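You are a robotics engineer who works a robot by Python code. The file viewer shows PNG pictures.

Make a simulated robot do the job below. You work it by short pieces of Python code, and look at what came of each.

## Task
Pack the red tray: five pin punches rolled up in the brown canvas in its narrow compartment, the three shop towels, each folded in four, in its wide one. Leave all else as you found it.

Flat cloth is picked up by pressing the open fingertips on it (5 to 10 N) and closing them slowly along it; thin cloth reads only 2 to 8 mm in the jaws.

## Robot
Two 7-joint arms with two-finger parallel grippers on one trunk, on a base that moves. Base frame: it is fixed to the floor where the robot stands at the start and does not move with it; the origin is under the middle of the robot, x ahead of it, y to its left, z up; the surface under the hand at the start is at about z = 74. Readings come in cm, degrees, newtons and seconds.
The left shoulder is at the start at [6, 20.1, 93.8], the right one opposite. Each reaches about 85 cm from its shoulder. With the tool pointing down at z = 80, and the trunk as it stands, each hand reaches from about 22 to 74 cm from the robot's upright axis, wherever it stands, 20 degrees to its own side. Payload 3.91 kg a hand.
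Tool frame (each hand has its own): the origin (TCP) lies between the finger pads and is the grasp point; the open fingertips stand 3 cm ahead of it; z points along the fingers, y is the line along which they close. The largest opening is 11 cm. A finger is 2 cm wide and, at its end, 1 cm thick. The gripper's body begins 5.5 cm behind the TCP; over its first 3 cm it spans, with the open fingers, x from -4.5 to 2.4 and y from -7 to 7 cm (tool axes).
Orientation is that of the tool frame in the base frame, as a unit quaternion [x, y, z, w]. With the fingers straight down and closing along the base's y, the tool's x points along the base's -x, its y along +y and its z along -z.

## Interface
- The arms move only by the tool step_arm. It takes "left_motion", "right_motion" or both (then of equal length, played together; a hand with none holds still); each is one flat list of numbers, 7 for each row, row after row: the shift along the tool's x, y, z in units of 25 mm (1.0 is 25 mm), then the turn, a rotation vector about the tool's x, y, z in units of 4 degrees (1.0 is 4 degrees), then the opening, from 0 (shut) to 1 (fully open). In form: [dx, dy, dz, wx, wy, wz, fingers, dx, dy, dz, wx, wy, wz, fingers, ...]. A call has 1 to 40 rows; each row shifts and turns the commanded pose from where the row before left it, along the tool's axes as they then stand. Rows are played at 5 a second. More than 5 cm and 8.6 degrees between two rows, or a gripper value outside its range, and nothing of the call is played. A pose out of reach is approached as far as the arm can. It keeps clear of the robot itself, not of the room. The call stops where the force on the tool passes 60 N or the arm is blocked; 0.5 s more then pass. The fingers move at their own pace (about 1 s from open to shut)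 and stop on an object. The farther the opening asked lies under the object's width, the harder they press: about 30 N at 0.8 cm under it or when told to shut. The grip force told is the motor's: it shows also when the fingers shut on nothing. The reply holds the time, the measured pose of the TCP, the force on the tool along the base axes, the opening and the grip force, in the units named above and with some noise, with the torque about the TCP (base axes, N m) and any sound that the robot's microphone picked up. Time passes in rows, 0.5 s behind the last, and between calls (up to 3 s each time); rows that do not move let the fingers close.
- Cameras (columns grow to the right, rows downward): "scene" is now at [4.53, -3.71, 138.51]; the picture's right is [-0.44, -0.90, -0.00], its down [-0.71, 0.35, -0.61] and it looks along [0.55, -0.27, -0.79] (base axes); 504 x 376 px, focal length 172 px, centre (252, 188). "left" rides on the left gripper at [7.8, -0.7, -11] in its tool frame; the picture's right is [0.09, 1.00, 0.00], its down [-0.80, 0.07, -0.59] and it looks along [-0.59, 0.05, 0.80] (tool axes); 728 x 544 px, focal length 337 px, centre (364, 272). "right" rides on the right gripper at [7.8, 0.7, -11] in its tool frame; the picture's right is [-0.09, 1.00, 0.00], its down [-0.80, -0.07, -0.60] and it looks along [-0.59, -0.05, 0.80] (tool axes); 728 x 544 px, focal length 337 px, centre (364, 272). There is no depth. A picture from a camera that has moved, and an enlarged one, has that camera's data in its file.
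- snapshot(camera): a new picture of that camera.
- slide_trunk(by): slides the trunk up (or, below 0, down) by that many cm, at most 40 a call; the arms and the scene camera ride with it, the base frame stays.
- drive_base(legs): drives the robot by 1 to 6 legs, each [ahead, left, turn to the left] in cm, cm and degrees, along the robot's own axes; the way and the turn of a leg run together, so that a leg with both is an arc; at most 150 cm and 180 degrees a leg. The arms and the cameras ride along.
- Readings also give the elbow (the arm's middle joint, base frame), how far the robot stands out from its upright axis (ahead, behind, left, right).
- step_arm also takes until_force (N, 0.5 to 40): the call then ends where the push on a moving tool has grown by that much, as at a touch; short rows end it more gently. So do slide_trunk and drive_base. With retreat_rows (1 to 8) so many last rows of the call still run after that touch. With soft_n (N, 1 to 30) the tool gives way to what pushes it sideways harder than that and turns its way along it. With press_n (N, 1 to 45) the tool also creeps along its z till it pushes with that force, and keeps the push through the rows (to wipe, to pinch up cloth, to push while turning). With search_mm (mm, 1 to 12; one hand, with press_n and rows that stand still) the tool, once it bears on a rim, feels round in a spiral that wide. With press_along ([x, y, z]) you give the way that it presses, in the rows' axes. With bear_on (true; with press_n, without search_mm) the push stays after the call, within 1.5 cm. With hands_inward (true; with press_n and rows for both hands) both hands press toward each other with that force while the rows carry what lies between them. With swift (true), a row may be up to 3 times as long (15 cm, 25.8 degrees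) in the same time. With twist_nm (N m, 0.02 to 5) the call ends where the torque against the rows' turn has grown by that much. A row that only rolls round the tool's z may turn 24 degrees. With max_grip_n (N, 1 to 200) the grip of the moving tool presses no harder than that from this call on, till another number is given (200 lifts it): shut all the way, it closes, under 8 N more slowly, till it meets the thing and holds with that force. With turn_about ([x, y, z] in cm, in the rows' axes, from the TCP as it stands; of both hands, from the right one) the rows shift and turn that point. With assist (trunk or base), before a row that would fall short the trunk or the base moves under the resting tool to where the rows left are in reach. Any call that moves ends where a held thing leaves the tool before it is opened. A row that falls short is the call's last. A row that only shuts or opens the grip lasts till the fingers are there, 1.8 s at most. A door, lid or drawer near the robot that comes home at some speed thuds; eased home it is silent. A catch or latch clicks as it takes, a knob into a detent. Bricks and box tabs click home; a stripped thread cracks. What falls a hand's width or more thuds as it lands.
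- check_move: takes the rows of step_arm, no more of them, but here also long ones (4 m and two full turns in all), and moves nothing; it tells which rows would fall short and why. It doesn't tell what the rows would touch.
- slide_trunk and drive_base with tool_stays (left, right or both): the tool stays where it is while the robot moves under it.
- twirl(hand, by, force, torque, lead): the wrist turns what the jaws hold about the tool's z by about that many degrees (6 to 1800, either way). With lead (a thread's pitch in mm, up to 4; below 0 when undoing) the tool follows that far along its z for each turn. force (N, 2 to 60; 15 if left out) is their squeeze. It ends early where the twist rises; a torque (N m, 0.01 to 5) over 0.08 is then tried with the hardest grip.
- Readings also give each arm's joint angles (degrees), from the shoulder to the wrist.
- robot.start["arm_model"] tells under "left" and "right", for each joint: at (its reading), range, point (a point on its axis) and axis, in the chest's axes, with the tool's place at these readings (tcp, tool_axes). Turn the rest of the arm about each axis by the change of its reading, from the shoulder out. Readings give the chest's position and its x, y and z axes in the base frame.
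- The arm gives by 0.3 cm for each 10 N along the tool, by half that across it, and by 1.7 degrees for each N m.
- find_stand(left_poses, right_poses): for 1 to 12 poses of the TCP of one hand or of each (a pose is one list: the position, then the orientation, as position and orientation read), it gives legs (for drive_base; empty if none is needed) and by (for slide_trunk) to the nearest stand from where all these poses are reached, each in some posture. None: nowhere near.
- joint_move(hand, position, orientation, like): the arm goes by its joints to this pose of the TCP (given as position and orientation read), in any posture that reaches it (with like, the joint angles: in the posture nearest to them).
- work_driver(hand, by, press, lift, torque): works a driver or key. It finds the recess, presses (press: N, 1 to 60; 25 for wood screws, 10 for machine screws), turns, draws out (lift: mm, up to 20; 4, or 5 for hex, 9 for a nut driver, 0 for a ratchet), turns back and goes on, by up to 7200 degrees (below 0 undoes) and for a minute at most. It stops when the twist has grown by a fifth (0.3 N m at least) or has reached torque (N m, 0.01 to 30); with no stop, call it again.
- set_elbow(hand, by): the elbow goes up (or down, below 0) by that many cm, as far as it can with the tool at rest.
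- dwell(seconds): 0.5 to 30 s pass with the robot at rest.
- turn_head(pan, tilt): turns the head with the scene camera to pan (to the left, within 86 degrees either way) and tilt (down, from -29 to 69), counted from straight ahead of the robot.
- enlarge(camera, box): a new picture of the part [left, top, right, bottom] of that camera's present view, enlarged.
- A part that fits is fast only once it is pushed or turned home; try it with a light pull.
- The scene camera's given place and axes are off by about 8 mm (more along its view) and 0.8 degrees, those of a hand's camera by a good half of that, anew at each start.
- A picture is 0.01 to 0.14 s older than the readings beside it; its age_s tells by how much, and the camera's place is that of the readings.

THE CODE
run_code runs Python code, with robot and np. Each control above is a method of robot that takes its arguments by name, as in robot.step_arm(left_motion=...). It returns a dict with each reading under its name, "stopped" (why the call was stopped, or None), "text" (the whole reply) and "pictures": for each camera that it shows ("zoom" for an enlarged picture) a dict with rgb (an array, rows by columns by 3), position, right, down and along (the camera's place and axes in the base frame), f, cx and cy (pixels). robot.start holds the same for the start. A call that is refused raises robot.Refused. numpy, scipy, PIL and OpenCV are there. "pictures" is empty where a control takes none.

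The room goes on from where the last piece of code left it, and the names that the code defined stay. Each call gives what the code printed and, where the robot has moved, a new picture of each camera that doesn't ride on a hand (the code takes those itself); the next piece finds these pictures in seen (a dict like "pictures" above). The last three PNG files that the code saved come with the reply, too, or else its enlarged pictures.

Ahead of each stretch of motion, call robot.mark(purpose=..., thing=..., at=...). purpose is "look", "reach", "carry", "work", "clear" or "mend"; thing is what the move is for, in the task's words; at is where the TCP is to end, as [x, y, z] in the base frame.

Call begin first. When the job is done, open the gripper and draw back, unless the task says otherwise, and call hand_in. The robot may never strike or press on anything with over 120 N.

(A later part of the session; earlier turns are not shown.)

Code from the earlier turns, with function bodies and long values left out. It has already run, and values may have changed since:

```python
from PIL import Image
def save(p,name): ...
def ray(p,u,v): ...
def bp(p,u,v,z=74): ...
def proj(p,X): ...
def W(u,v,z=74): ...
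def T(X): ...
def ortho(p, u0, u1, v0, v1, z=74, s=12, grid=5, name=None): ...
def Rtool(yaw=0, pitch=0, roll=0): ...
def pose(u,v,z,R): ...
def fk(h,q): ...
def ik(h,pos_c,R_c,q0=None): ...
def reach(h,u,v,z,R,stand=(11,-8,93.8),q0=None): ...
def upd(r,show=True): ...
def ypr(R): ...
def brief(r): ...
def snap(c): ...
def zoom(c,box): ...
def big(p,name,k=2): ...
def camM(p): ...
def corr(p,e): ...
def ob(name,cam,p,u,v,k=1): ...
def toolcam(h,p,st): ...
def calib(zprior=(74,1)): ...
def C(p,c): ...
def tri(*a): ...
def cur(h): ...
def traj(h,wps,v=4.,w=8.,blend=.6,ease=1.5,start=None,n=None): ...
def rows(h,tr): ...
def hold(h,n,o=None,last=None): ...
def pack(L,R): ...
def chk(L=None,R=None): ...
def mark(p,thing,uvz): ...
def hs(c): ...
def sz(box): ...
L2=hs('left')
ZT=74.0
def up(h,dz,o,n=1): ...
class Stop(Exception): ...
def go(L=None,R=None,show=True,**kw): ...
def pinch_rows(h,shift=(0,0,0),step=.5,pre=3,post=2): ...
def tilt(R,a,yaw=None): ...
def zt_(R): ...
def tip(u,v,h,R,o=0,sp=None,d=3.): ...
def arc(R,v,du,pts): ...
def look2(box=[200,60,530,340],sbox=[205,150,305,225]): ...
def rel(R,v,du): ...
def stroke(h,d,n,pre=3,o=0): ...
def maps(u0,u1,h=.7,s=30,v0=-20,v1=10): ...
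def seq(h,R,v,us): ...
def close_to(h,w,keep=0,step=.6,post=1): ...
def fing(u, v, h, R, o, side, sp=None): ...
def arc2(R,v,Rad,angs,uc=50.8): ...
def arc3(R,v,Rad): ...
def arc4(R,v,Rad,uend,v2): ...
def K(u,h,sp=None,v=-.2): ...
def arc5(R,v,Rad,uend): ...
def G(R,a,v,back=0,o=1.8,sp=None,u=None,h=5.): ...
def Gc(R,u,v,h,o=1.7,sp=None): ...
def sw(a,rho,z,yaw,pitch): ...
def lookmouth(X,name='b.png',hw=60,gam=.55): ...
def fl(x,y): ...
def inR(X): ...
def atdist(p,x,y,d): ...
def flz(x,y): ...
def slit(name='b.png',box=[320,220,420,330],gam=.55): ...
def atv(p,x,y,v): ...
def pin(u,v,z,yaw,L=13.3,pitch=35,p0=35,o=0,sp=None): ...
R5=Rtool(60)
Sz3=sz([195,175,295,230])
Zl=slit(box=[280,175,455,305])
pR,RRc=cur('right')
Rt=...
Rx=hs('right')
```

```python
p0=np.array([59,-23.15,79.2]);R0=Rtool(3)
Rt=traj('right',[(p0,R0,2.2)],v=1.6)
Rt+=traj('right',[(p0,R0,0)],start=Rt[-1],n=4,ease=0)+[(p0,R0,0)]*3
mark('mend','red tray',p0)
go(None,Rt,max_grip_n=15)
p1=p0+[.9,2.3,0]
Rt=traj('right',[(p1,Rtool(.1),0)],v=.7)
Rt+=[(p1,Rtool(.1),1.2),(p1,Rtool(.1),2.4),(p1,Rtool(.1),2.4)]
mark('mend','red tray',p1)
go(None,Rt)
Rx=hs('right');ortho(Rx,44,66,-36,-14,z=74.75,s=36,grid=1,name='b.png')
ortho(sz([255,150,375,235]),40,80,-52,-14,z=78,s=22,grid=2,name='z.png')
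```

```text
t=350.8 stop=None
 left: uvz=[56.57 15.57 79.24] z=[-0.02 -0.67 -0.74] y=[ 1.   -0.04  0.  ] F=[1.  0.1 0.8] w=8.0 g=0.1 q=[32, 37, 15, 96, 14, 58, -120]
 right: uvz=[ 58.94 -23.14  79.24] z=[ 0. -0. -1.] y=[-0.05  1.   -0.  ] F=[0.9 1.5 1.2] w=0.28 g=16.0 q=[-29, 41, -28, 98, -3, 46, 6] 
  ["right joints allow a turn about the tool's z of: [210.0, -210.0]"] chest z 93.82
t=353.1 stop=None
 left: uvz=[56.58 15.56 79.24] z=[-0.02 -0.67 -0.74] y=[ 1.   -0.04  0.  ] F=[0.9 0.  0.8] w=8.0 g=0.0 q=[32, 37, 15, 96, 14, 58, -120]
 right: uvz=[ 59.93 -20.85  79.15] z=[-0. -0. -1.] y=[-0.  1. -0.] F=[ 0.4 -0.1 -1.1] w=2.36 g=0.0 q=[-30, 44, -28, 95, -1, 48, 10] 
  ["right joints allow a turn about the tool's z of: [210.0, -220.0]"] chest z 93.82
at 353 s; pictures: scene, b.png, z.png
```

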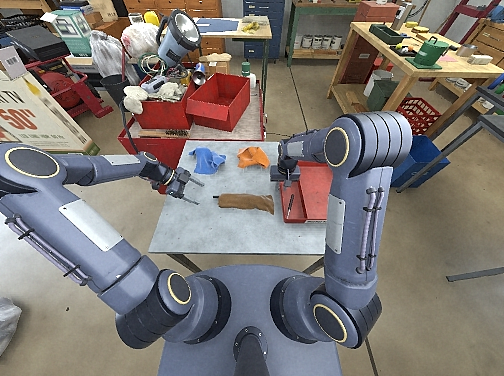

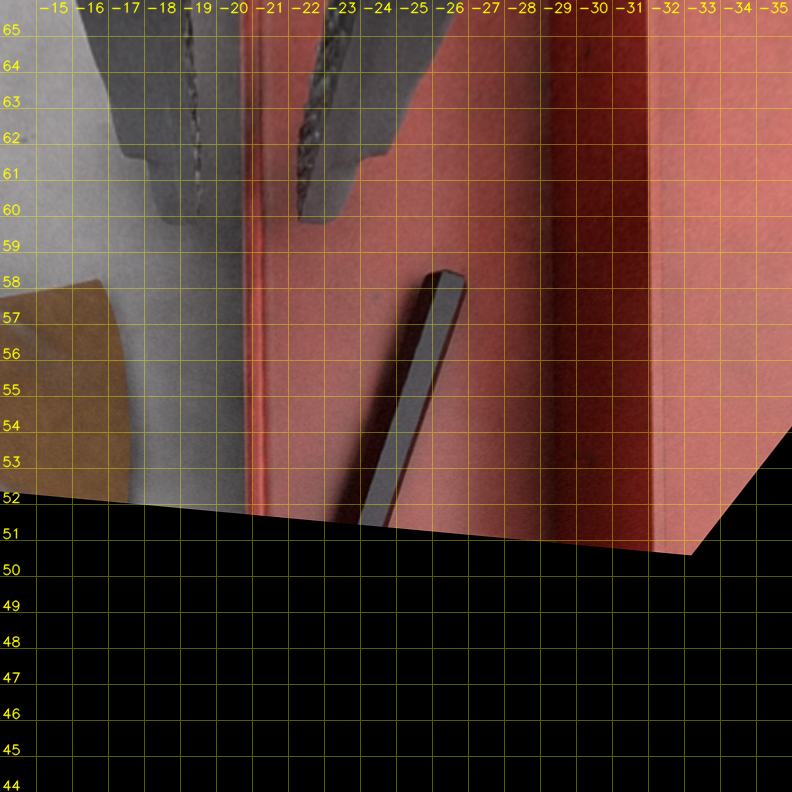

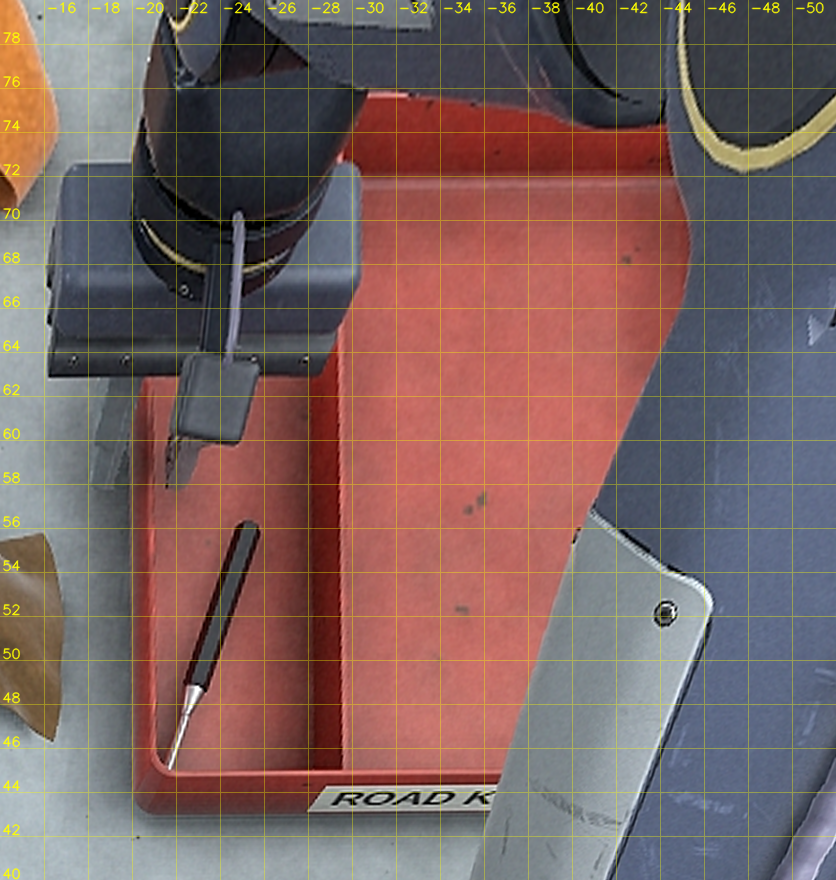

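```python
pR,RRc=cur('right')
Rt=traj('right',[(pR+[0,0,4.5],RRc,2.6,2.2),(np.array([56,-32,88.]),Rtool(0),3),(np.array([52,-45,89.]),Rtool(0),4)],v=3.8)
b2=np.array([58.3,-26.3]);d2=np.array([np.cos(np.radians(162.7)),np.sin(np.radians(162.7))])
g2=b2+1.6*d2;RP2=Rtool(171,30)
pre=tip(g2[0]+.6,g2[1]+.15,5.6,RP2,2.5)
Lt=traj('left',[tip(57,11,7,Rtool(-100,38),7),tip(59,-4,10,Rtool(-135,32),5),tip(58.5,-20,9,Rtool(-175,30),3),pre],v=3.8,w=6.5)
print(len(Lt),len(Rt));chk(Lt,Rt)
mark('mend','second pin punch that slid out',pre[0])
go(Lt,Rt)
Zl=C(zoom('left',[260,110,470,330]),'left');Image.fromarray(Zl['rgb']).save('b.png')
print(proj(Zl,W(*b2,74.8)),proj(Zl,W(*(b2+8*d2),74.8)))
big(sz([255,150,345,235]),'z.png',1.5)
```

```text
17 11
17 rows: left hand would fall short: row 16, 17 (row 16: joint 6 at its end (1 is at the shoulder); short by 1.0 cm and 2.0 degrees; no clear posture reaches the last pose from here; it does with the base 0.0 cm ahead and -20.0 to the left; with assist the robot looks for a place from which the rows are in reach)
t=357.8 stop=None
 left: uvz=[ 59.05 -24.29  83.12] z=[-0.5   0.04 -0.87] y=[-0.09 -1.    0.  ] F=[0.6 0.2 0.2] w=2.56 g=0.1 q=[-36, 90, 2, 12, -1, 115, -144]
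 right: uvz=[ 51.9  -44.94  88.98] z=[ 0.01  0.   -1.  ] y=[-0.  1.  0.] F=[ 0.5  0.2 -0.6] w=3.96 g=0.1 q=[-16, 16, -40, 100, -10, 60, -18] 
  ['left hand out of reach, approached as far as the arm can: row 16 (row 16: joint 6 at its end (1 is at the shoulder); short by 1.0 cm and 2.0 degrees)', "left joints allow a turn about the tool's z of: [30.0, -320.0]", "right joints allow a turn about the tool's z of: [240.0, -160.0]"] chest z 93.88
[490.95920265  71.14315174] [377.58686701 264.58925573]
at 358 s; pictures: scene, b.png, z.png
```

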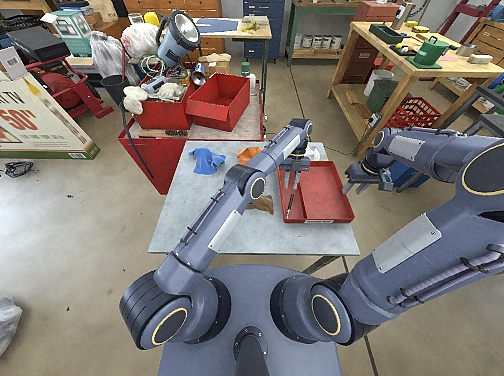

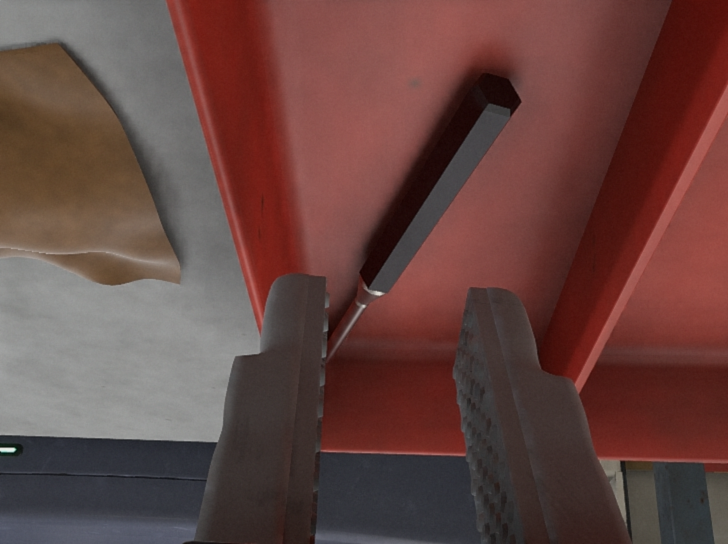

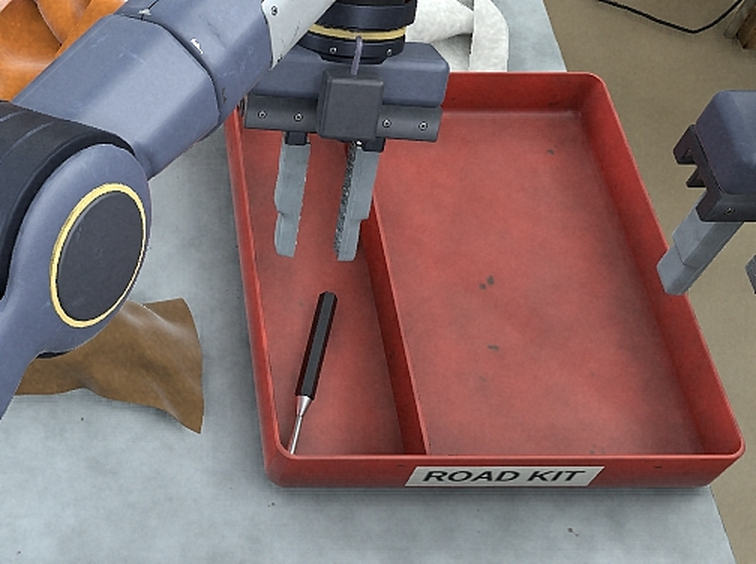

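```python
def ok(L=None,R=None):
    L,R=pack(L,R);kw={}
    if L: kw['left_motion']=rows('left',L)
    if R: kw['right_motion']=rows('right',R)
    t=robot.check_move(**kw)['text']
    if 'every row is in reach' not in t: print(len(L or R),t);return False
    return True
def gok(L=None,R=None,**kw):
    if not ok(L,R): raise Stop('check failed')
    return go(L,R,**kw)
print(T(bp(Zl,498,88,74.8)),T(bp(Zl,372,290,74.8)))
b2=T(bp(Zl,498,88,74.8))[:2];d2=T(bp(Zl,372,290,74.8))[:2]-b2;d2/=np.linalg.norm(d2);g2=b2+1.6*d2;print(b2,np.degrees(np.arctan2(d2[1],d2[0])),g2)
for yaw,pit in [(171,30),(171,28),(171,26),(174,26),(171,24)]:
    R=Rtool(yaw,pit);w=tip(g2[0],g2[1]+.1,.3+np.sin(np.radians(pit))+.03,R,2.4)
    Lt=traj('left',[tip(g2[0]+.2,g2[1]+.2,4.2,R,2.4),w],v=1.4)
    print(yaw,pit,ok(Lt),reach('left',*w[0],R))
```

```text
[ 57.8204055  -26.51640562  74.8       ] [ 49.20280359 -23.75417215  74.8       ]
[ 57.8204055  -26.51640562] 162.2275843982917 [ 56.29676317 -26.02802661]
171 30 True (array([-60.54353922, 103.4796633 , -95.81588761,  51.86278318,
        88.35552822, 112.        , 169.        ]), np.float64(6.831228838103387))
171 28 True (array([-61.24195726, 104.26117777, -97.68861395,  52.84868895,
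        89.93289016, 111.92681036, 169.        ]), np.float64(6.527448126501268))
171 26 True (array([-62.16479564, 104.26568649, -97.6985476 ,  54.08820518,
        89.93178571, 110.65635225, 169.        ]), np.float64(6.234134955387178))
174 26 True (array([-62.72840249, 103.7717094 , -96.46304358,  56.54511745,
        89.93949843, 109.73834045, 169.        ]), np.float64(6.78782361572817))
171 24 True (array([-63.11571353, 104.28263353, -97.69064632,  55.36107246,
        89.93095813, 109.35772935, 169.        ]), np.float64(5.9472706936255815))
at 358 s; pictures: scene
```

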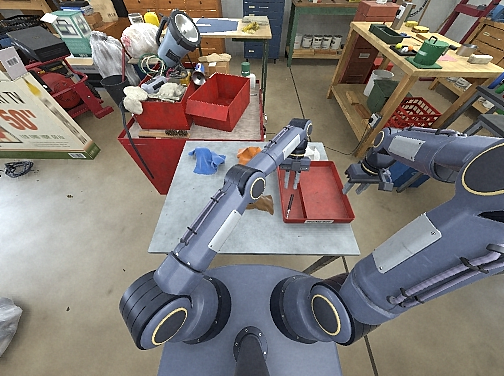

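```python
g2=np.array([56.55,-25.92]);RP2=Rtool(171,29)
w=tip(g2[0],g2[1]+.1,.3+.485+.03,RP2,2.3)
Lt=traj('left',[tip(g2[0]+.2,g2[1]+.2,4.2,RP2,2.4),w],v=1.4)
mark('mend','second pin punch that slid out',w[0])
gok(Lt,None,until_force=5)
go(close_to('left',0,step=.6,post=3),None,max_grip_n=35)
Zl=C(zoom('left',[280,150,440,330]),'left');Image.fromarray(Zl['rgb']).save('b.png')
big(sz([265,165,325,230]),'z.png',1.5)
```

```text
t=360.8 stop=None
 left: uvz=[ 57.96 -26.03  77.49] z=[-0.48  0.07 -0.87] y=[-0.16 -0.99  0.  ] F=[ 2.4 -0.2  2.4] w=2.28 g=0.1 q=[-37, 94, 1, 13, -2, 110, -147]
 right: uvz=[ 51.9  -44.94  88.99] z=[ 0.01  0.   -1.  ] y=[-0.  1.  0.] F=[ 0.3  0.1 -1. ] w=3.96 g=0.0 q=[-16, 16, -40, 100, -10, 60, -18] 
  ["left joints allow a turn about the tool's z of: [20.0, -320.0]"] chest z 93.89
t=362.9 stop=None
 left: uvz=[ 58.03 -26.    77.51] z=[-0.47  0.08 -0.88] y=[-0.16 -0.99 -0.01] F=[ 3.1 -0.1  2.9] w=1.12 g=29.4 q=[-37, 94, 1, 13, -2, 110, -147]
 right: uvz=[ 51.91 -44.93  88.98] z=[ 0.01  0.   -1.  ] y=[-0.  1.  0.] F=[ 0.4  0.3 -0.8] w=3.96 g=0.0 q=[-16, 16, -40, 100, -10, 60, -18] 
  ["left joints allow a turn about the tool's z of: [20.0, -320.0]"] chest z 93.88
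at 363 s; pictures: scene, b.png, z.png
```

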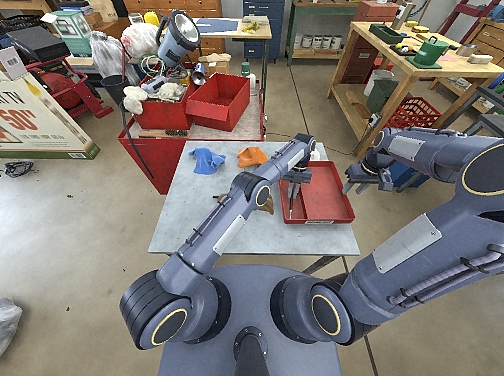

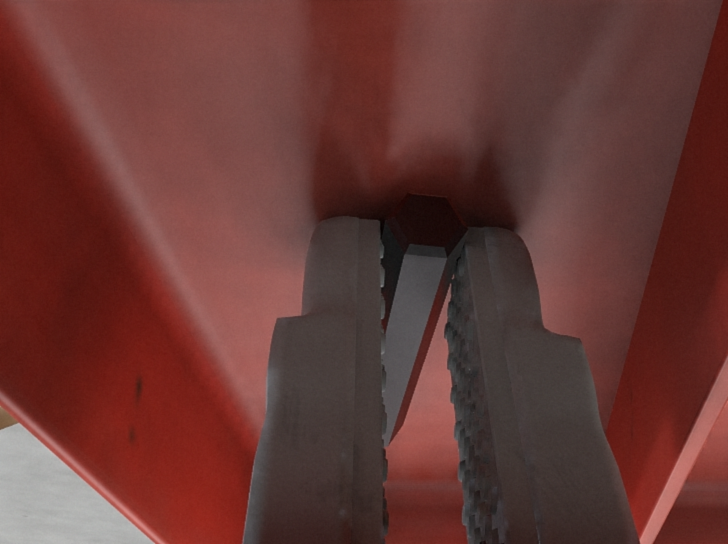

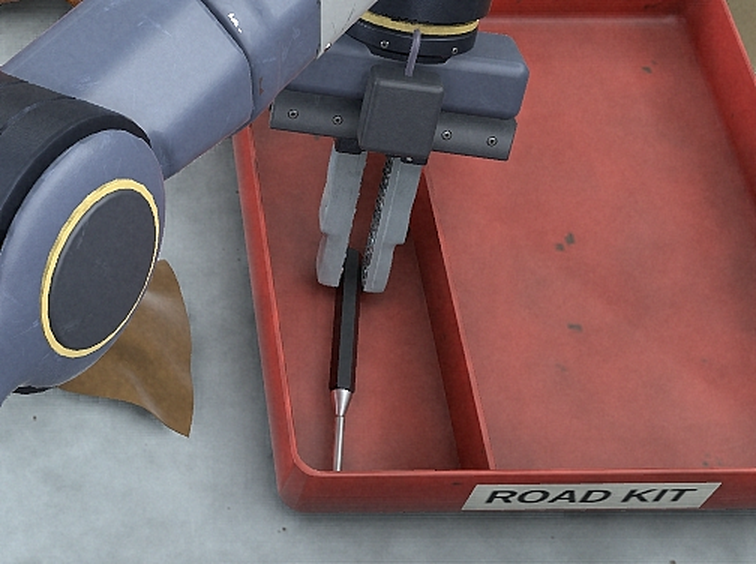

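```python
pL,RLc=cur('left')
def pin2(u,v,z,yaw,**k):
    k.setdefault('L',L2);k.setdefault('pitch',29);return pin(u,v,z,yaw,p0=29,**k)
L2=12.6
Lt=traj('left',[(pL+[.4,.3,1.2],RLc,0,1.0),(pL+[.4,1.2,5.0],Rtool(173,29),0,1.6),(pL+[.5,9,7],Rtool(-175,29),0),tip(58,2,8,Rtool(-140,29),0),tip(58.5,19,6,Rtool(-105,29),0),pin2(57.0,11.8,75.6,-97)],v=3.6,w=6)
Rt=hold('right',9)+traj('right',[(np.array([54,-25,88.]),Rtool(40),6),(np.array([54.3,-3,85.]),Rtool(86),9),(np.array([54.4,.5,81.]),Rtool(90),9.6,2),(np.array([54.4,.5,77.15]),Rtool(90),9.4,1.6)],v=3.6,w=7)
Rt+=traj('right',[(np.array([54.3,.5,77.15]),Rtool(90),5.0)],start=Rt[-1],n=6,ease=0)
print(len(Lt),len(Rt))
for a,b in list(zip(*pack(Lt,Rt)))[::2]: print(a[0].round(1),b[0].round(1))
print(ok(Lt,Rt))
```

```text
22 34
[ 58.1 -25.9  77.8] [ 51.9 -44.9  89. ]
[ 58.4 -25.4  80. ] [ 51.9 -44.9  89. ]
[ 58.4 -23.4  82.7] [ 51.9 -44.9  89. ]
[ 58.5 -17.1  84.3] [ 51.9 -44.9  89. ]
[ 58.7 -10.5  84.5] [ 51.9 -44.9  89. ]
[58.9 -4.  84.6] [ 52.4 -40.6  88.8]
[59.1  2.4 84.6] [ 53.1 -33.7  88.4]
[59.   8.3 84. ] [ 53.8 -26.8  88.1]
[59.  14.  83.4] [ 54.1 -20.1  87.3]
[58.9 19.7 82.4] [ 54.2 -13.4  86.4]
[58.7 24.9 79. ] [54.2 -6.8 85.5]
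[58.7 25.7 78.3] [54.3 -1.9 83.7]
[58.7 25.7 78.3] [54.4  0.3 80.7]
[58.7 25.7 78.3] [54.4  0.5 77.7]
[58.7 25.7 78.3] [54.4  0.5 77.2]
[58.7 25.7 78.3] [54.4  0.5 77.2]
[58.7 25.7 78.3] [54.3  0.5 77.2]
True
at 363 s; pictures: scene
```

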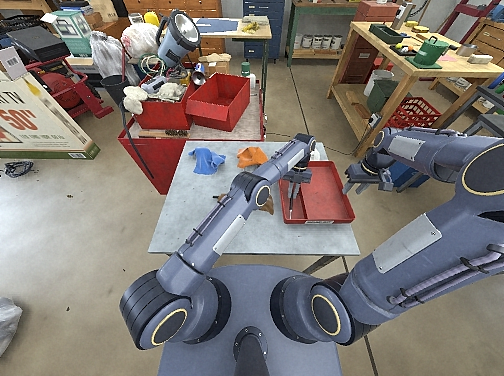

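```python
mark('mend','second pin punch and canvas roll',Lt[-1][0])
go(Lt,Rt)
Zl=slit(box=[300,215,435,335])
Sz3=sz([160,175,250,230]);big(Sz3,'a.png',2)
ortho(Sz3,48,64,-2,28,z=75.6,s=34,grid=1,name='z.png')
pL,RLc=cur('left');print(pL+3*zt_(RLc))
```

```text
t=372.7 stop=None
 left: uvz=[58.37 25.89 77.85] z=[-0.06 -0.49 -0.87] y=[ 0.99 -0.12 -0.01] F=[ 0.2 -0.  -0.1] w=1.12 g=29.3 q=[14, 40, -19, 83, 20, 68, -135]
 right: uvz=[54.33  0.48 77.11] z=[-0.   -0.01 -1.  ] y=[-1.  0.  0.] F=[ 0.5  0.1 -0.8] w=4.88 g=0.6 q=[-40, 56, -6, 87, -15, 50, -42] 
  ["left joints allow a turn about the tool's z of: [90.0, -330.0]", "right joints allow a turn about the tool's z of: [260.0, -160.0]"] chest z 93.84
[58.1784701  24.42596253 75.23778395]
at 373 s; pictures: scene, b.png, a.png, z.png
```

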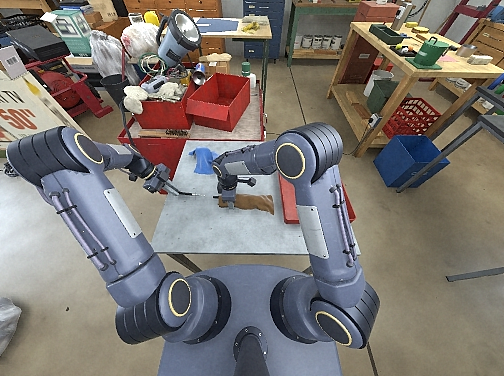

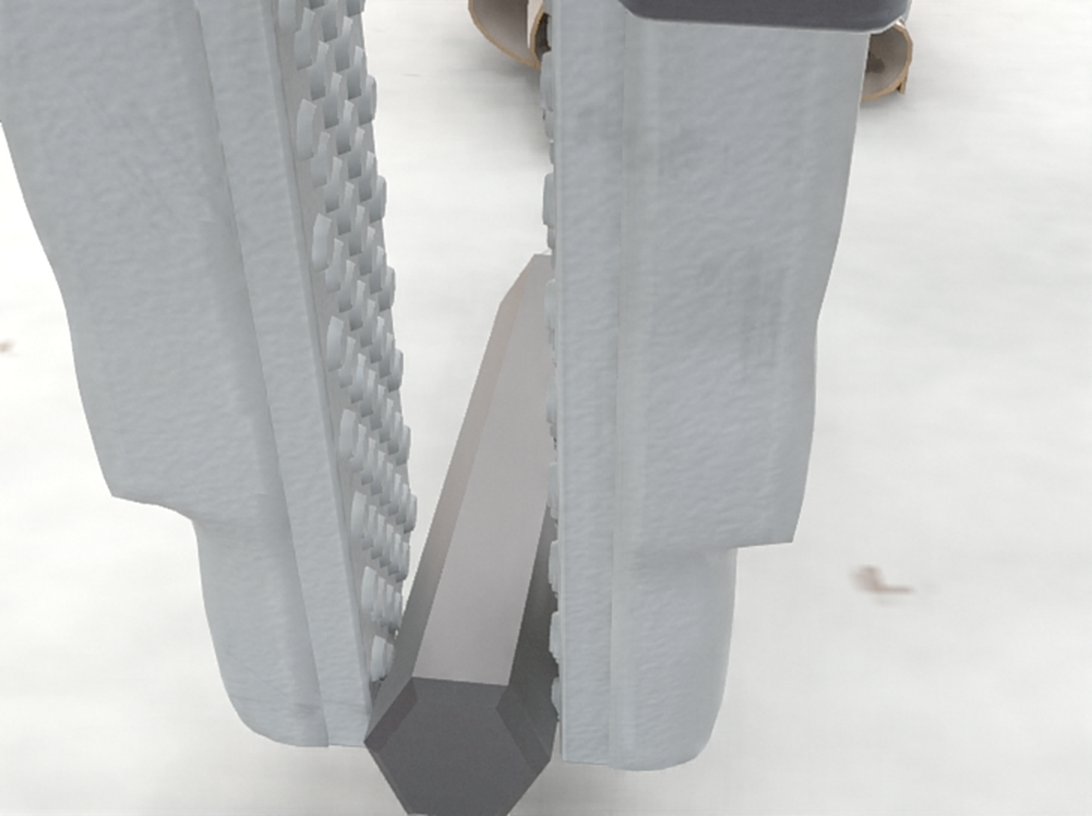

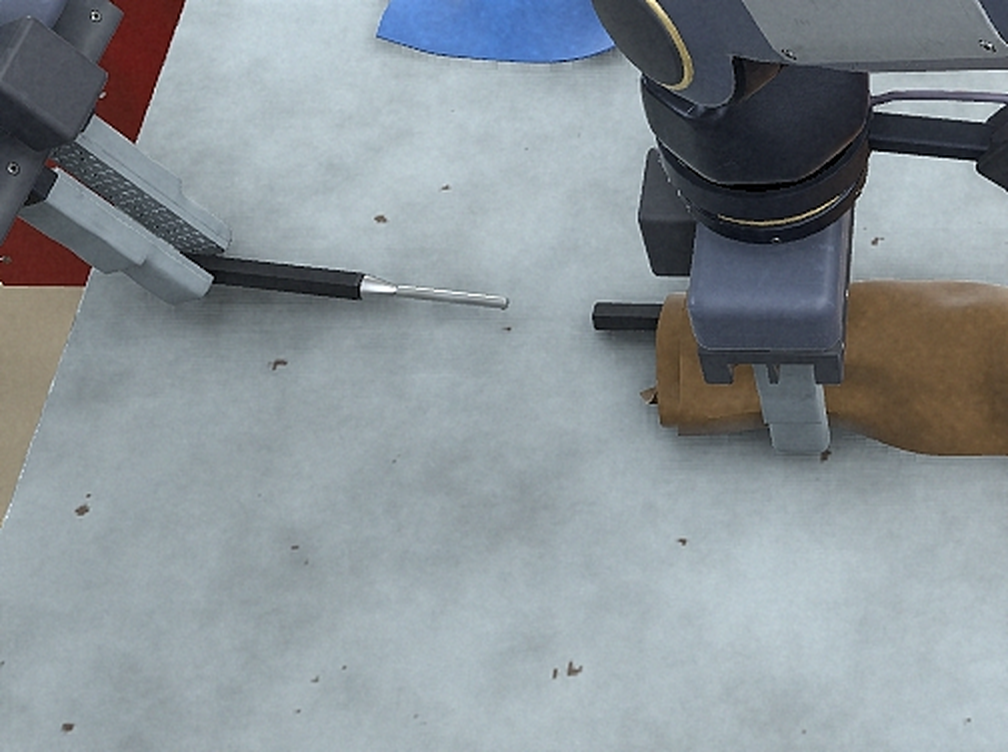

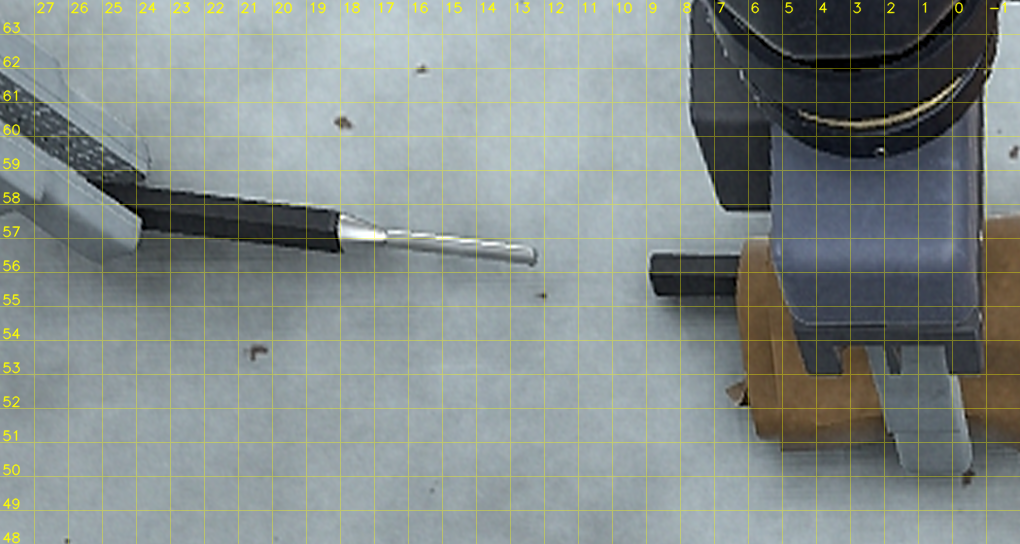

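```python
pL,RLc=cur('left');ft=pL+3*zt_(RLc);a=np.radians(29);ax=T(RLc.apply([-np.cos(a),0,np.sin(a)]));print(ax)
print('body end corner',atv(Zl,*fl(535,254),18.2),ft+6.3*ax)
print('tip by scene',[T(bp(Sz3,506/2,303/2,z)).round(2) for z in (75.,75.3,75.6)],ft+12.2*ax)
print('P1 butt by scene',T(bp(Sz3,594/2,316/2,74.68)))
```

```text
[-0.11723957 -0.99307228  0.0078947 ]
body end corner [57.78 18.2  76.05] [57.43986081 18.16960716 75.28752057]
tip by scene [array([56.86, 12.49, 75.  ]), array([56.67, 12.39, 75.3 ]), array([56.48, 12.3 , 75.6 ])] [56.74814735 12.3104807  75.33409932]
P1 butt by scene [56.49932831  9.06187261 74.68      ]
at 373 s; pictures: none, as the robot has not moved
```

```python
def pin2(u,v,z,yaw,pitch=29,sp=None,o=0):
    R=Rtool(yaw,pitch);a=np.radians(28.2);ax=T(R.apply([-np.cos(a),0,np.sin(a)]))
    p=np.array([u,v,z-.1])-12.2*ax-3*zt_(R);return (p,R,o) if sp is None else (p,R,o,sp)
Lt=traj('left',[pin2(56.7,10.0,74.8,-93,27.5),pin2(56.65,8.5,74.8,-92,27.5),pin2(56.55,6.0,74.9,-92,27.5)],v=.9,w=3,blend=.35)
mark('mend','pin punch into the canvas roll',Lt[-1][0])
gok(Lt,None,until_force=6)
Zl=slit(box=[300,215,435,345])
Sz3=sz([185,175,290,230]);big(Sz3,'a.png',2)
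```

```text
t=375.9 stop=None
 left: uvz=[57.08 19.62 77.66] z=[-0.02 -0.46 -0.89] y=[ 1.   -0.04  0.  ] F=[ 0.6  0.8 -0.3] w=1.12 g=30.6 q=[7, 36, -18, 95, 21, 56, -127]
 right: uvz=[54.34  0.45 77.04] z=[-0.   -0.01 -1.  ] y=[-1.  0.  0.] F=[ 1.1  0.  -0.7] w=4.88 g=0.6 q=[-40, 56, -6, 87, -15, 50, -42] 
  ["left joints allow a turn about the tool's z of: [110.0, -330.0]"] chest z 93.84
at 376 s; pictures: scene, b.png, a.png
```

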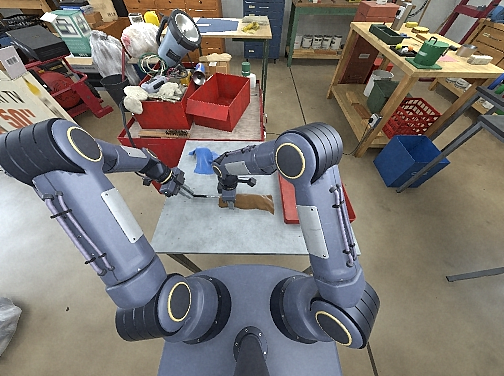

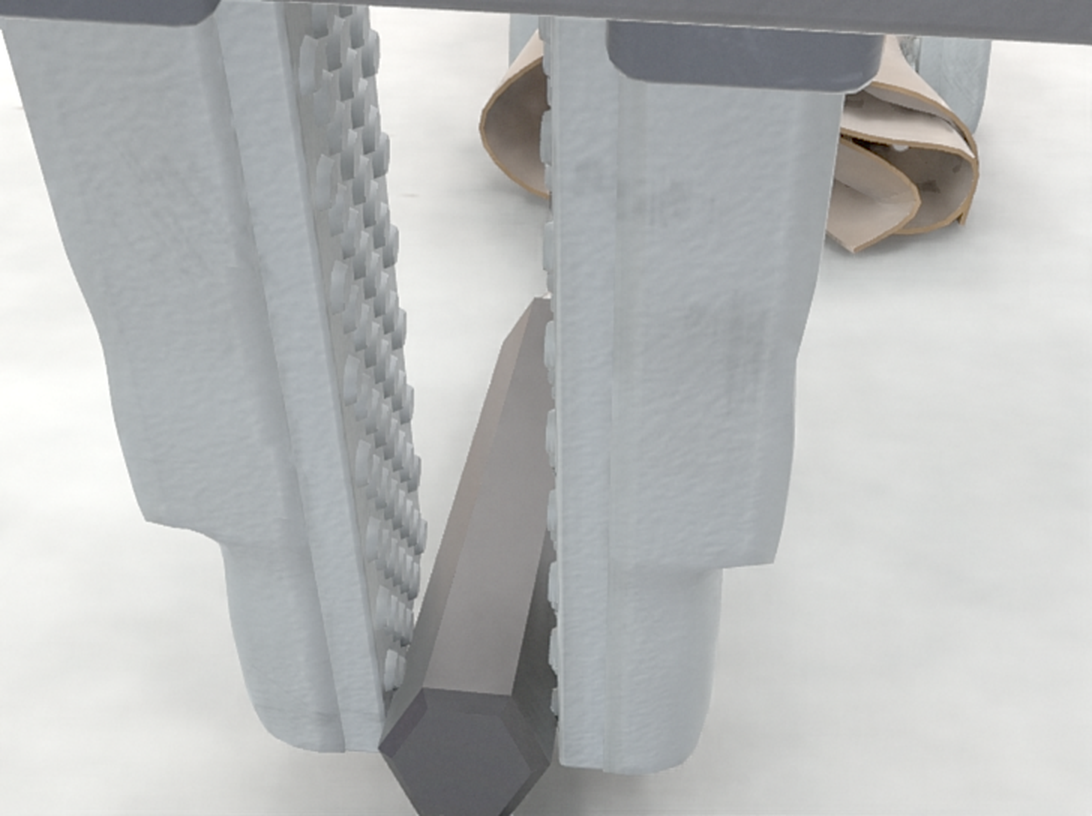

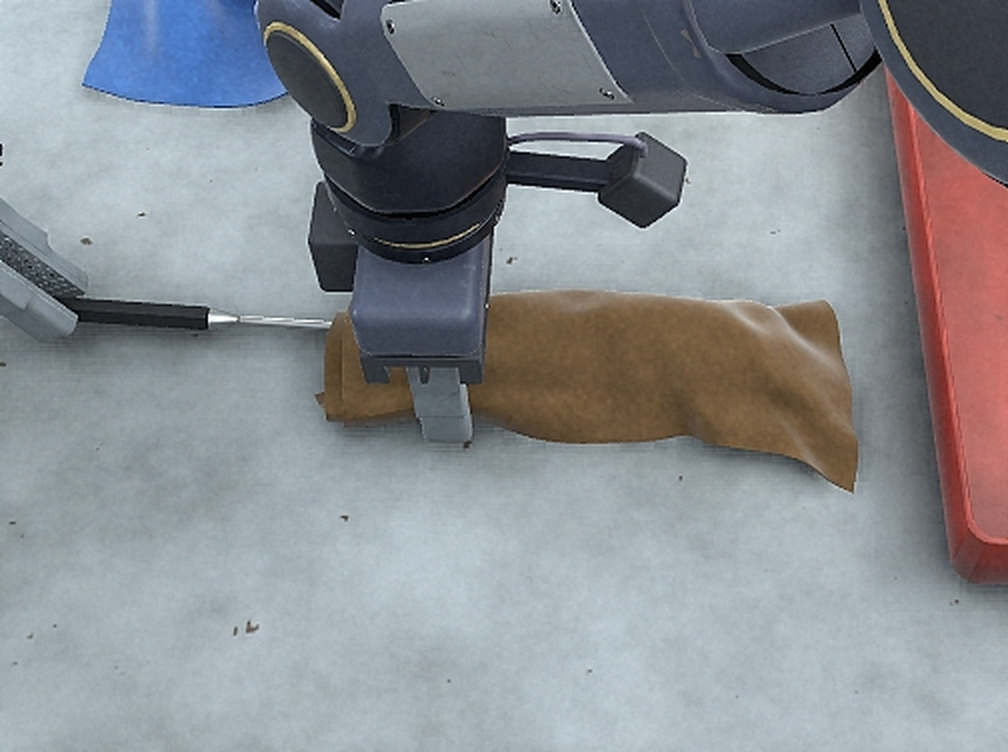

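```python
Lt=traj('left',[pin2(56.35,4.5,75.0,-93,27.5),pin2(56.2,3.1,75.1,-94,27.5)],v=.8,w=3,blend=.3)
mark('mend','pin punch into the canvas roll',Lt[-1][0])
gok(Lt,None,until_force=5)
Lt=traj('left',[pin2(56.15,3.9,75.3,-94,28),pin2(55.7,3.9,76.35,-96,29.5)],v=.7,w=3,blend=.3)
gok(Lt,None)
Zl=slit(box=[300,215,435,345])
Sz3=sz([185,175,290,230]);big(Sz3,'a.png',2)
Rx=hs('right');big(Rx,'z.png',1.2)
```

```text
t=377.9 stop=None
 left: uvz=[57.17 16.66 77.86] z=[-0.03 -0.46 -0.89] y=[ 1.   -0.06  0.  ] F=[ 0.3  0.5 -0.4] w=1.12 g=30.1 q=[4, 36, -17, 97, 21, 54, -125]
 right: uvz=[54.32  0.46 77.04] z=[-0.   -0.01 -1.  ] y=[-1.  0.  0.] F=[ 0.7  0.1 -0.8] w=4.88 g=0.6 q=[-40, 56, -6, 87, -15, 50, -42] 
  ["left joints allow a turn about the tool's z of: [110.0, -330.0]"] chest z 93.84
t=379.1 stop=None
 left: uvz=[57.07 17.44 78.58] z=[-0.05 -0.49 -0.87] y=[ 0.99 -0.11  0.  ] F=[ 0.8  0.1 -0.6] w=1.12 g=30.0 q=[5, 36, -18, 95, 22, 59, -129]
 right: uvz=[54.32  0.46 77.04] z=[-0.   -0.01 -1.  ] y=[-1.  0.  0.] F=[ 0.9  0.2 -0.9] w=4.88 g=0.6 q=[-40, 56, -6, 87, -15, 50, -42] 
  ["left joints allow a turn about the tool's z of: [110.0, -330.0]"] chest z 93.82
at 379 s; pictures: scene, b.png, a.png, z.png
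```

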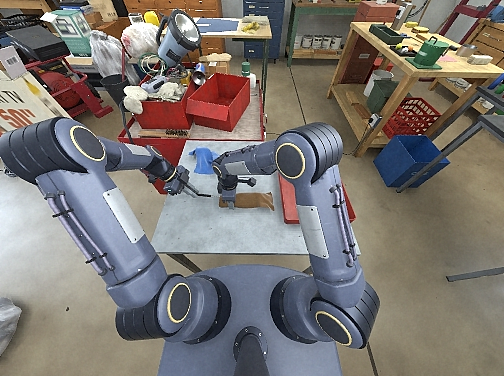

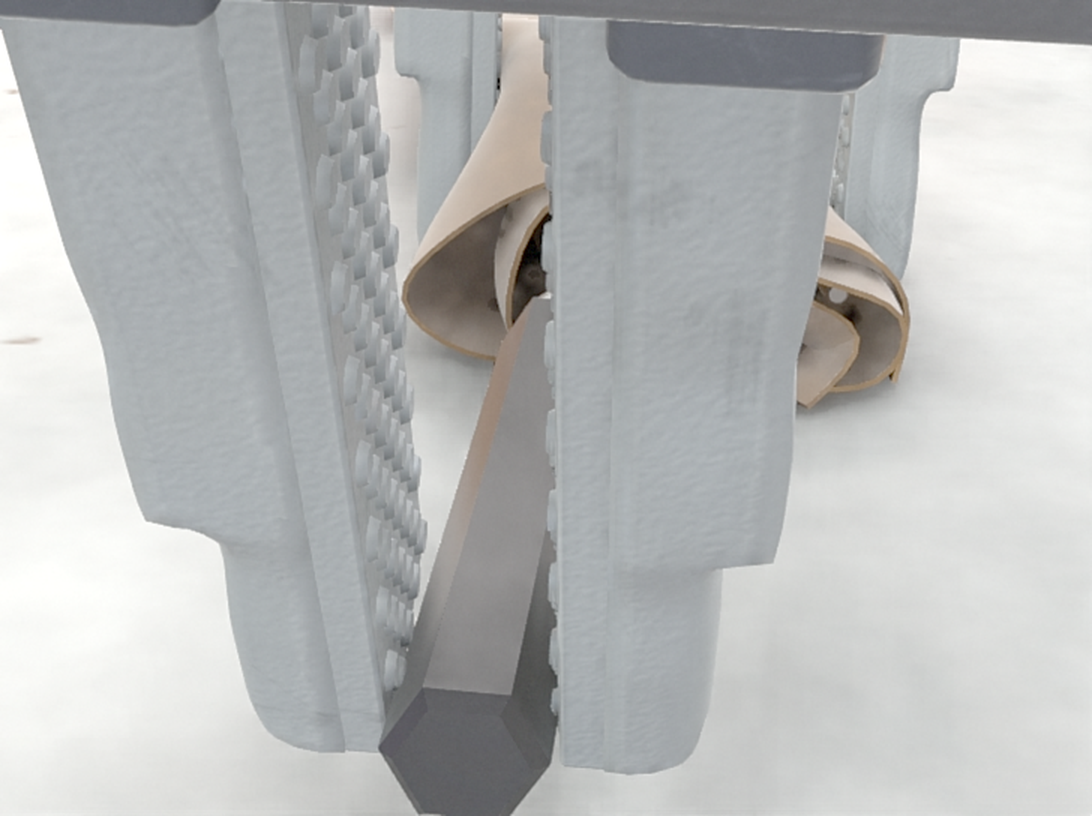

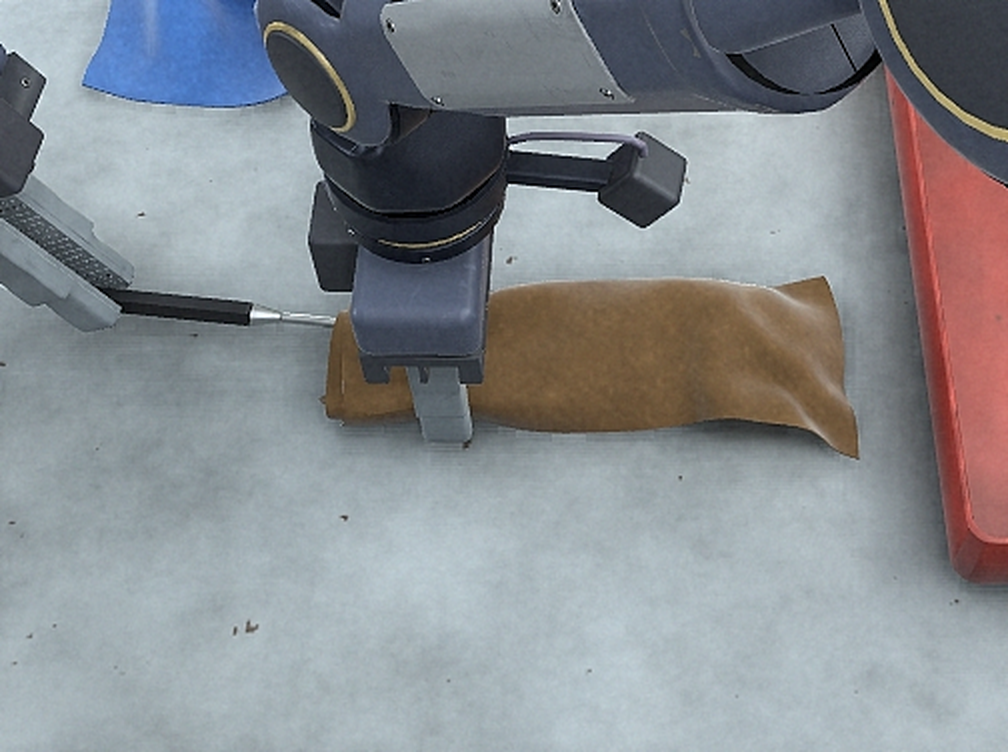

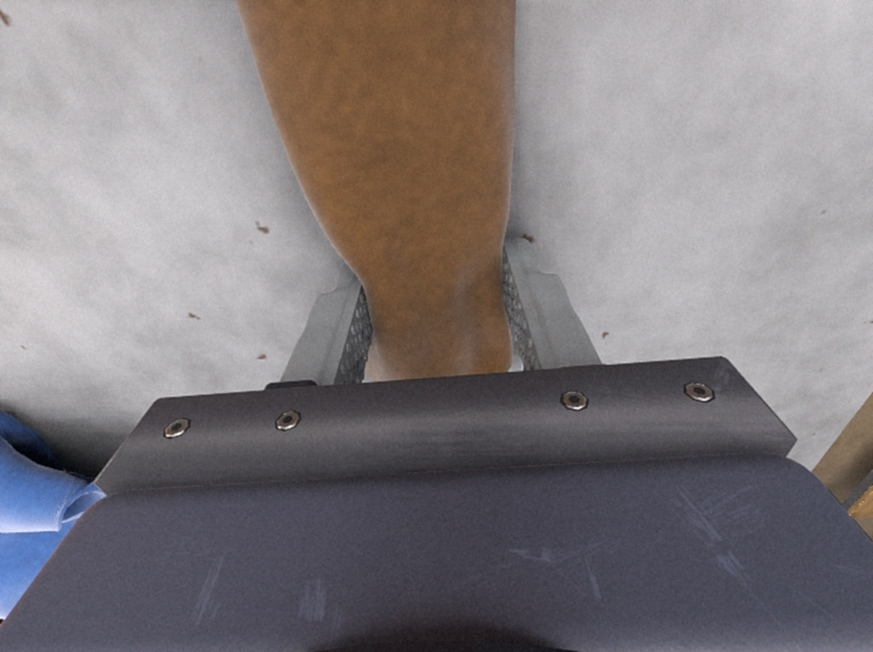

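```python
Lt=traj('left',[pin2(55.4,1.5,76.35,-96,29),pin2(55.15,-1.5,76.35,-95,28.5)],v=.8,w=3,blend=.3)
mark('mend','second pin punch into the canvas roll',Lt[-1][0])
gok(Lt,None,until_force=4)
Zl=slit(box=[280,195,455,345])
Sz3=sz([185,175,290,230]);big(Sz3,'a.png',2)
Rx=hs('right');big(Rx,'z.png',1.2)
```

```text
t=382.0 stop=None
 left: uvz=[56.33 12.04 78.77] z=[-0.04 -0.48 -0.88] y=[ 1.   -0.08  0.  ] F=[ 0.5  0.  -0.4] w=1.12 g=30.3 q=[-1, 35, -16, 101, 22, 51, -122]
 right: uvz=[54.33  0.45 77.04] z=[-0.   -0.01 -1.  ] y=[-1.  0.  0.] F=[ 0.9  0.1 -0.7] w=4.88 g=0.4 q=[-40, 56, -6, 87, -15, 50, -42] 
  ["left joints allow a turn about the tool's z of: [120.0, -320.0]"] chest z 93.82
at 382 s; pictures: scene, b.png, a.png, z.png
```

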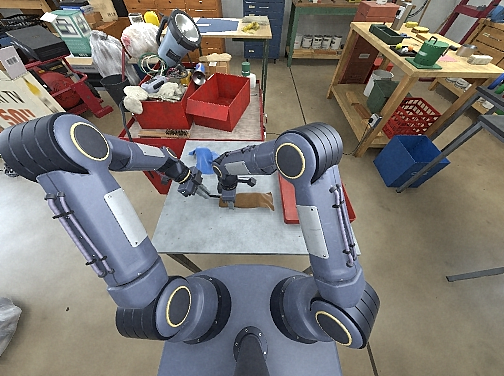

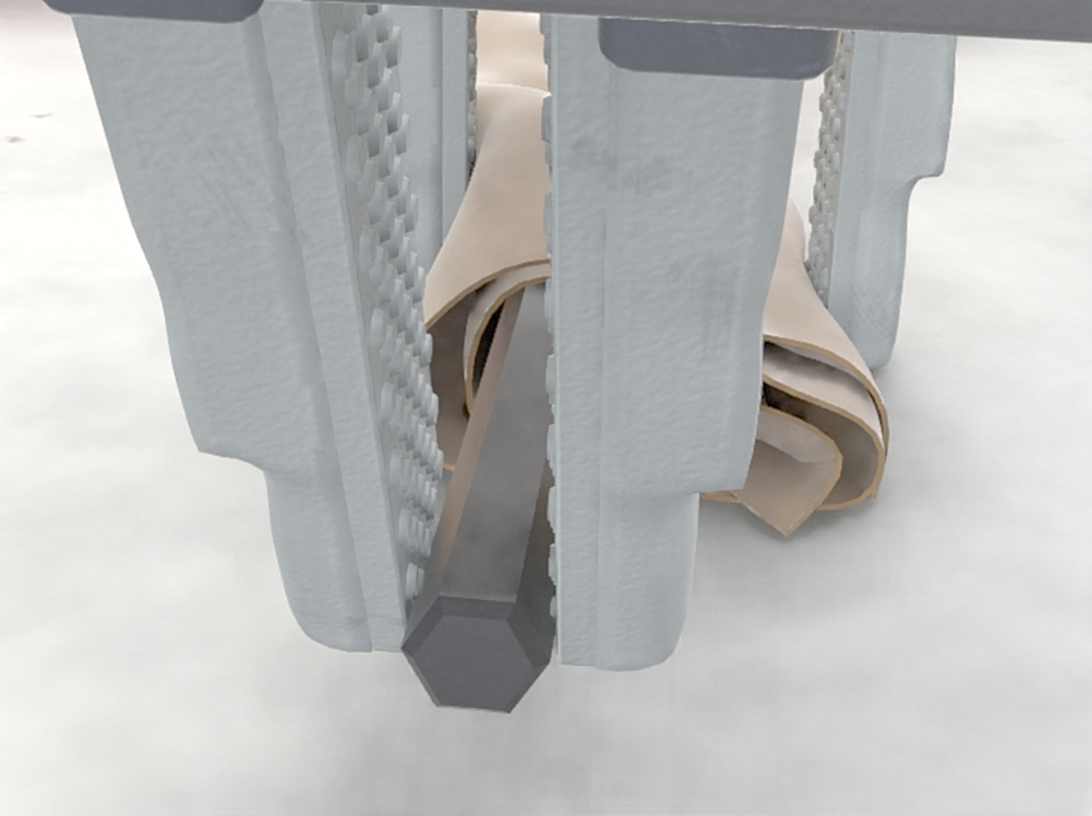

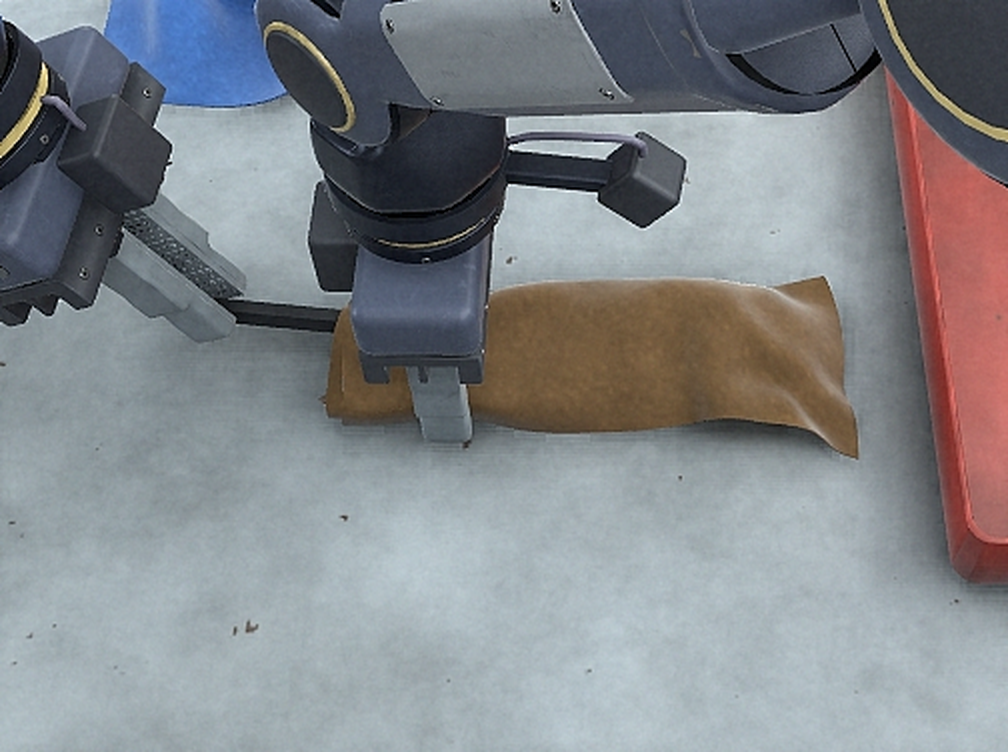

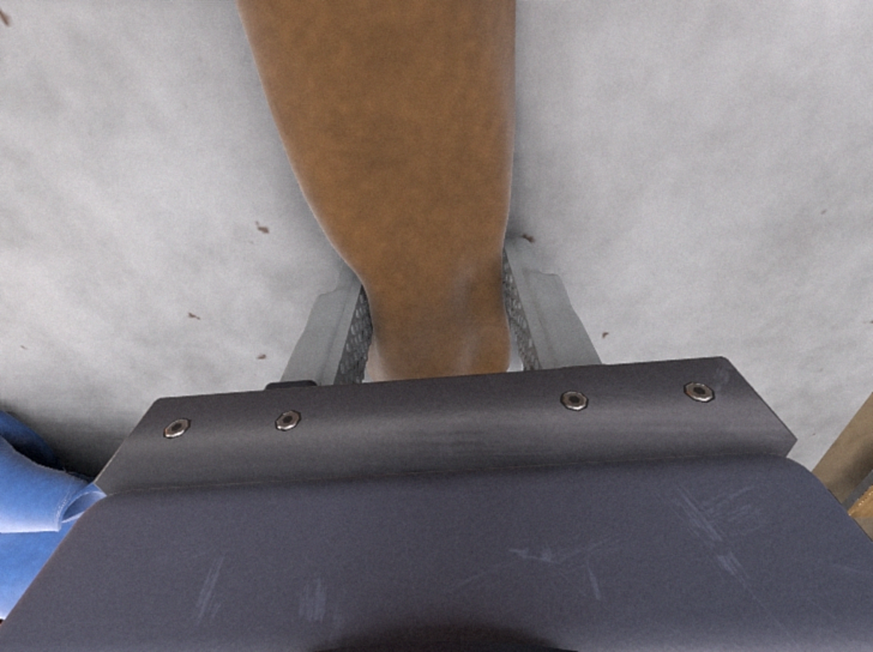

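```python
w=pin2(54.95,-5.8,76.25,-94,28.5)
Lt=traj('left',[w],v=.9)
mark('mend','second pin punch into the canvas roll',w[0])
gok(Lt,None,until_force=4)
pL,RLc=cur('left')
Lt=traj('left',[(pL,RLc,1.6),(pL+[0,.2,0],RLc,2.6)],n=4,ease=0)
Lt+=traj('left',[(pL+[.1,2.8,.2],Rtool(-93,32),3.2),tip(55.6,11.5,2.2,Rtool(-91,44),4.5)],start=Lt[-1],v=1.5,w=5)
gok(Lt,None)
Zl=slit(box=[280,175,455,315])
Sz3=sz([185,175,290,230]);big(Sz3,'a.png',2)
```

```text
t=384.2 stop=None
 left: uvz=[55.93  7.79 78.76] z=[-0.03 -0.47 -0.88] y=[ 1.   -0.07  0.  ] F=[0.9 0.1 0.1] w=1.12 g=29.7 q=[-6, 35, -15, 104, 22, 47, -116]
 right: uvz=[54.33  0.45 77.04] z=[-0.   -0.01 -1.  ] y=[-1.  0.  0.] F=[ 0.9  0.  -0.8] w=4.88 g=0.7 q=[-40, 56, -6, 87, -15, 50, -42] 
  ["left joints allow a turn about the tool's z of: [120.0, -320.0]"] chest z 93.82
t=387.1 stop=None
 left: uvz=[55.67 13.67 78.36] z=[-0.01 -0.7  -0.71] y=[ 1.   -0.01 -0.  ] F=[ 0.4 -0.   0.5] w=4.32 g=0.1 q=[13, 37, -11, 100, 34, 59, -134]
 right: uvz=[54.33  0.45 77.04] z=[-0.   -0.01 -1.  ] y=[-1.  0.  0.] F=[ 1.1  0.2 -1. ] w=4.88 g=0.7 q=[-40, 56, -6, 87, -15, 50, -42] 
  ["left joints allow a turn about the tool's z of: [110.0, -330.0]"] chest z 93.88
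at 387 s; pictures: scene, b.png, a.png
```

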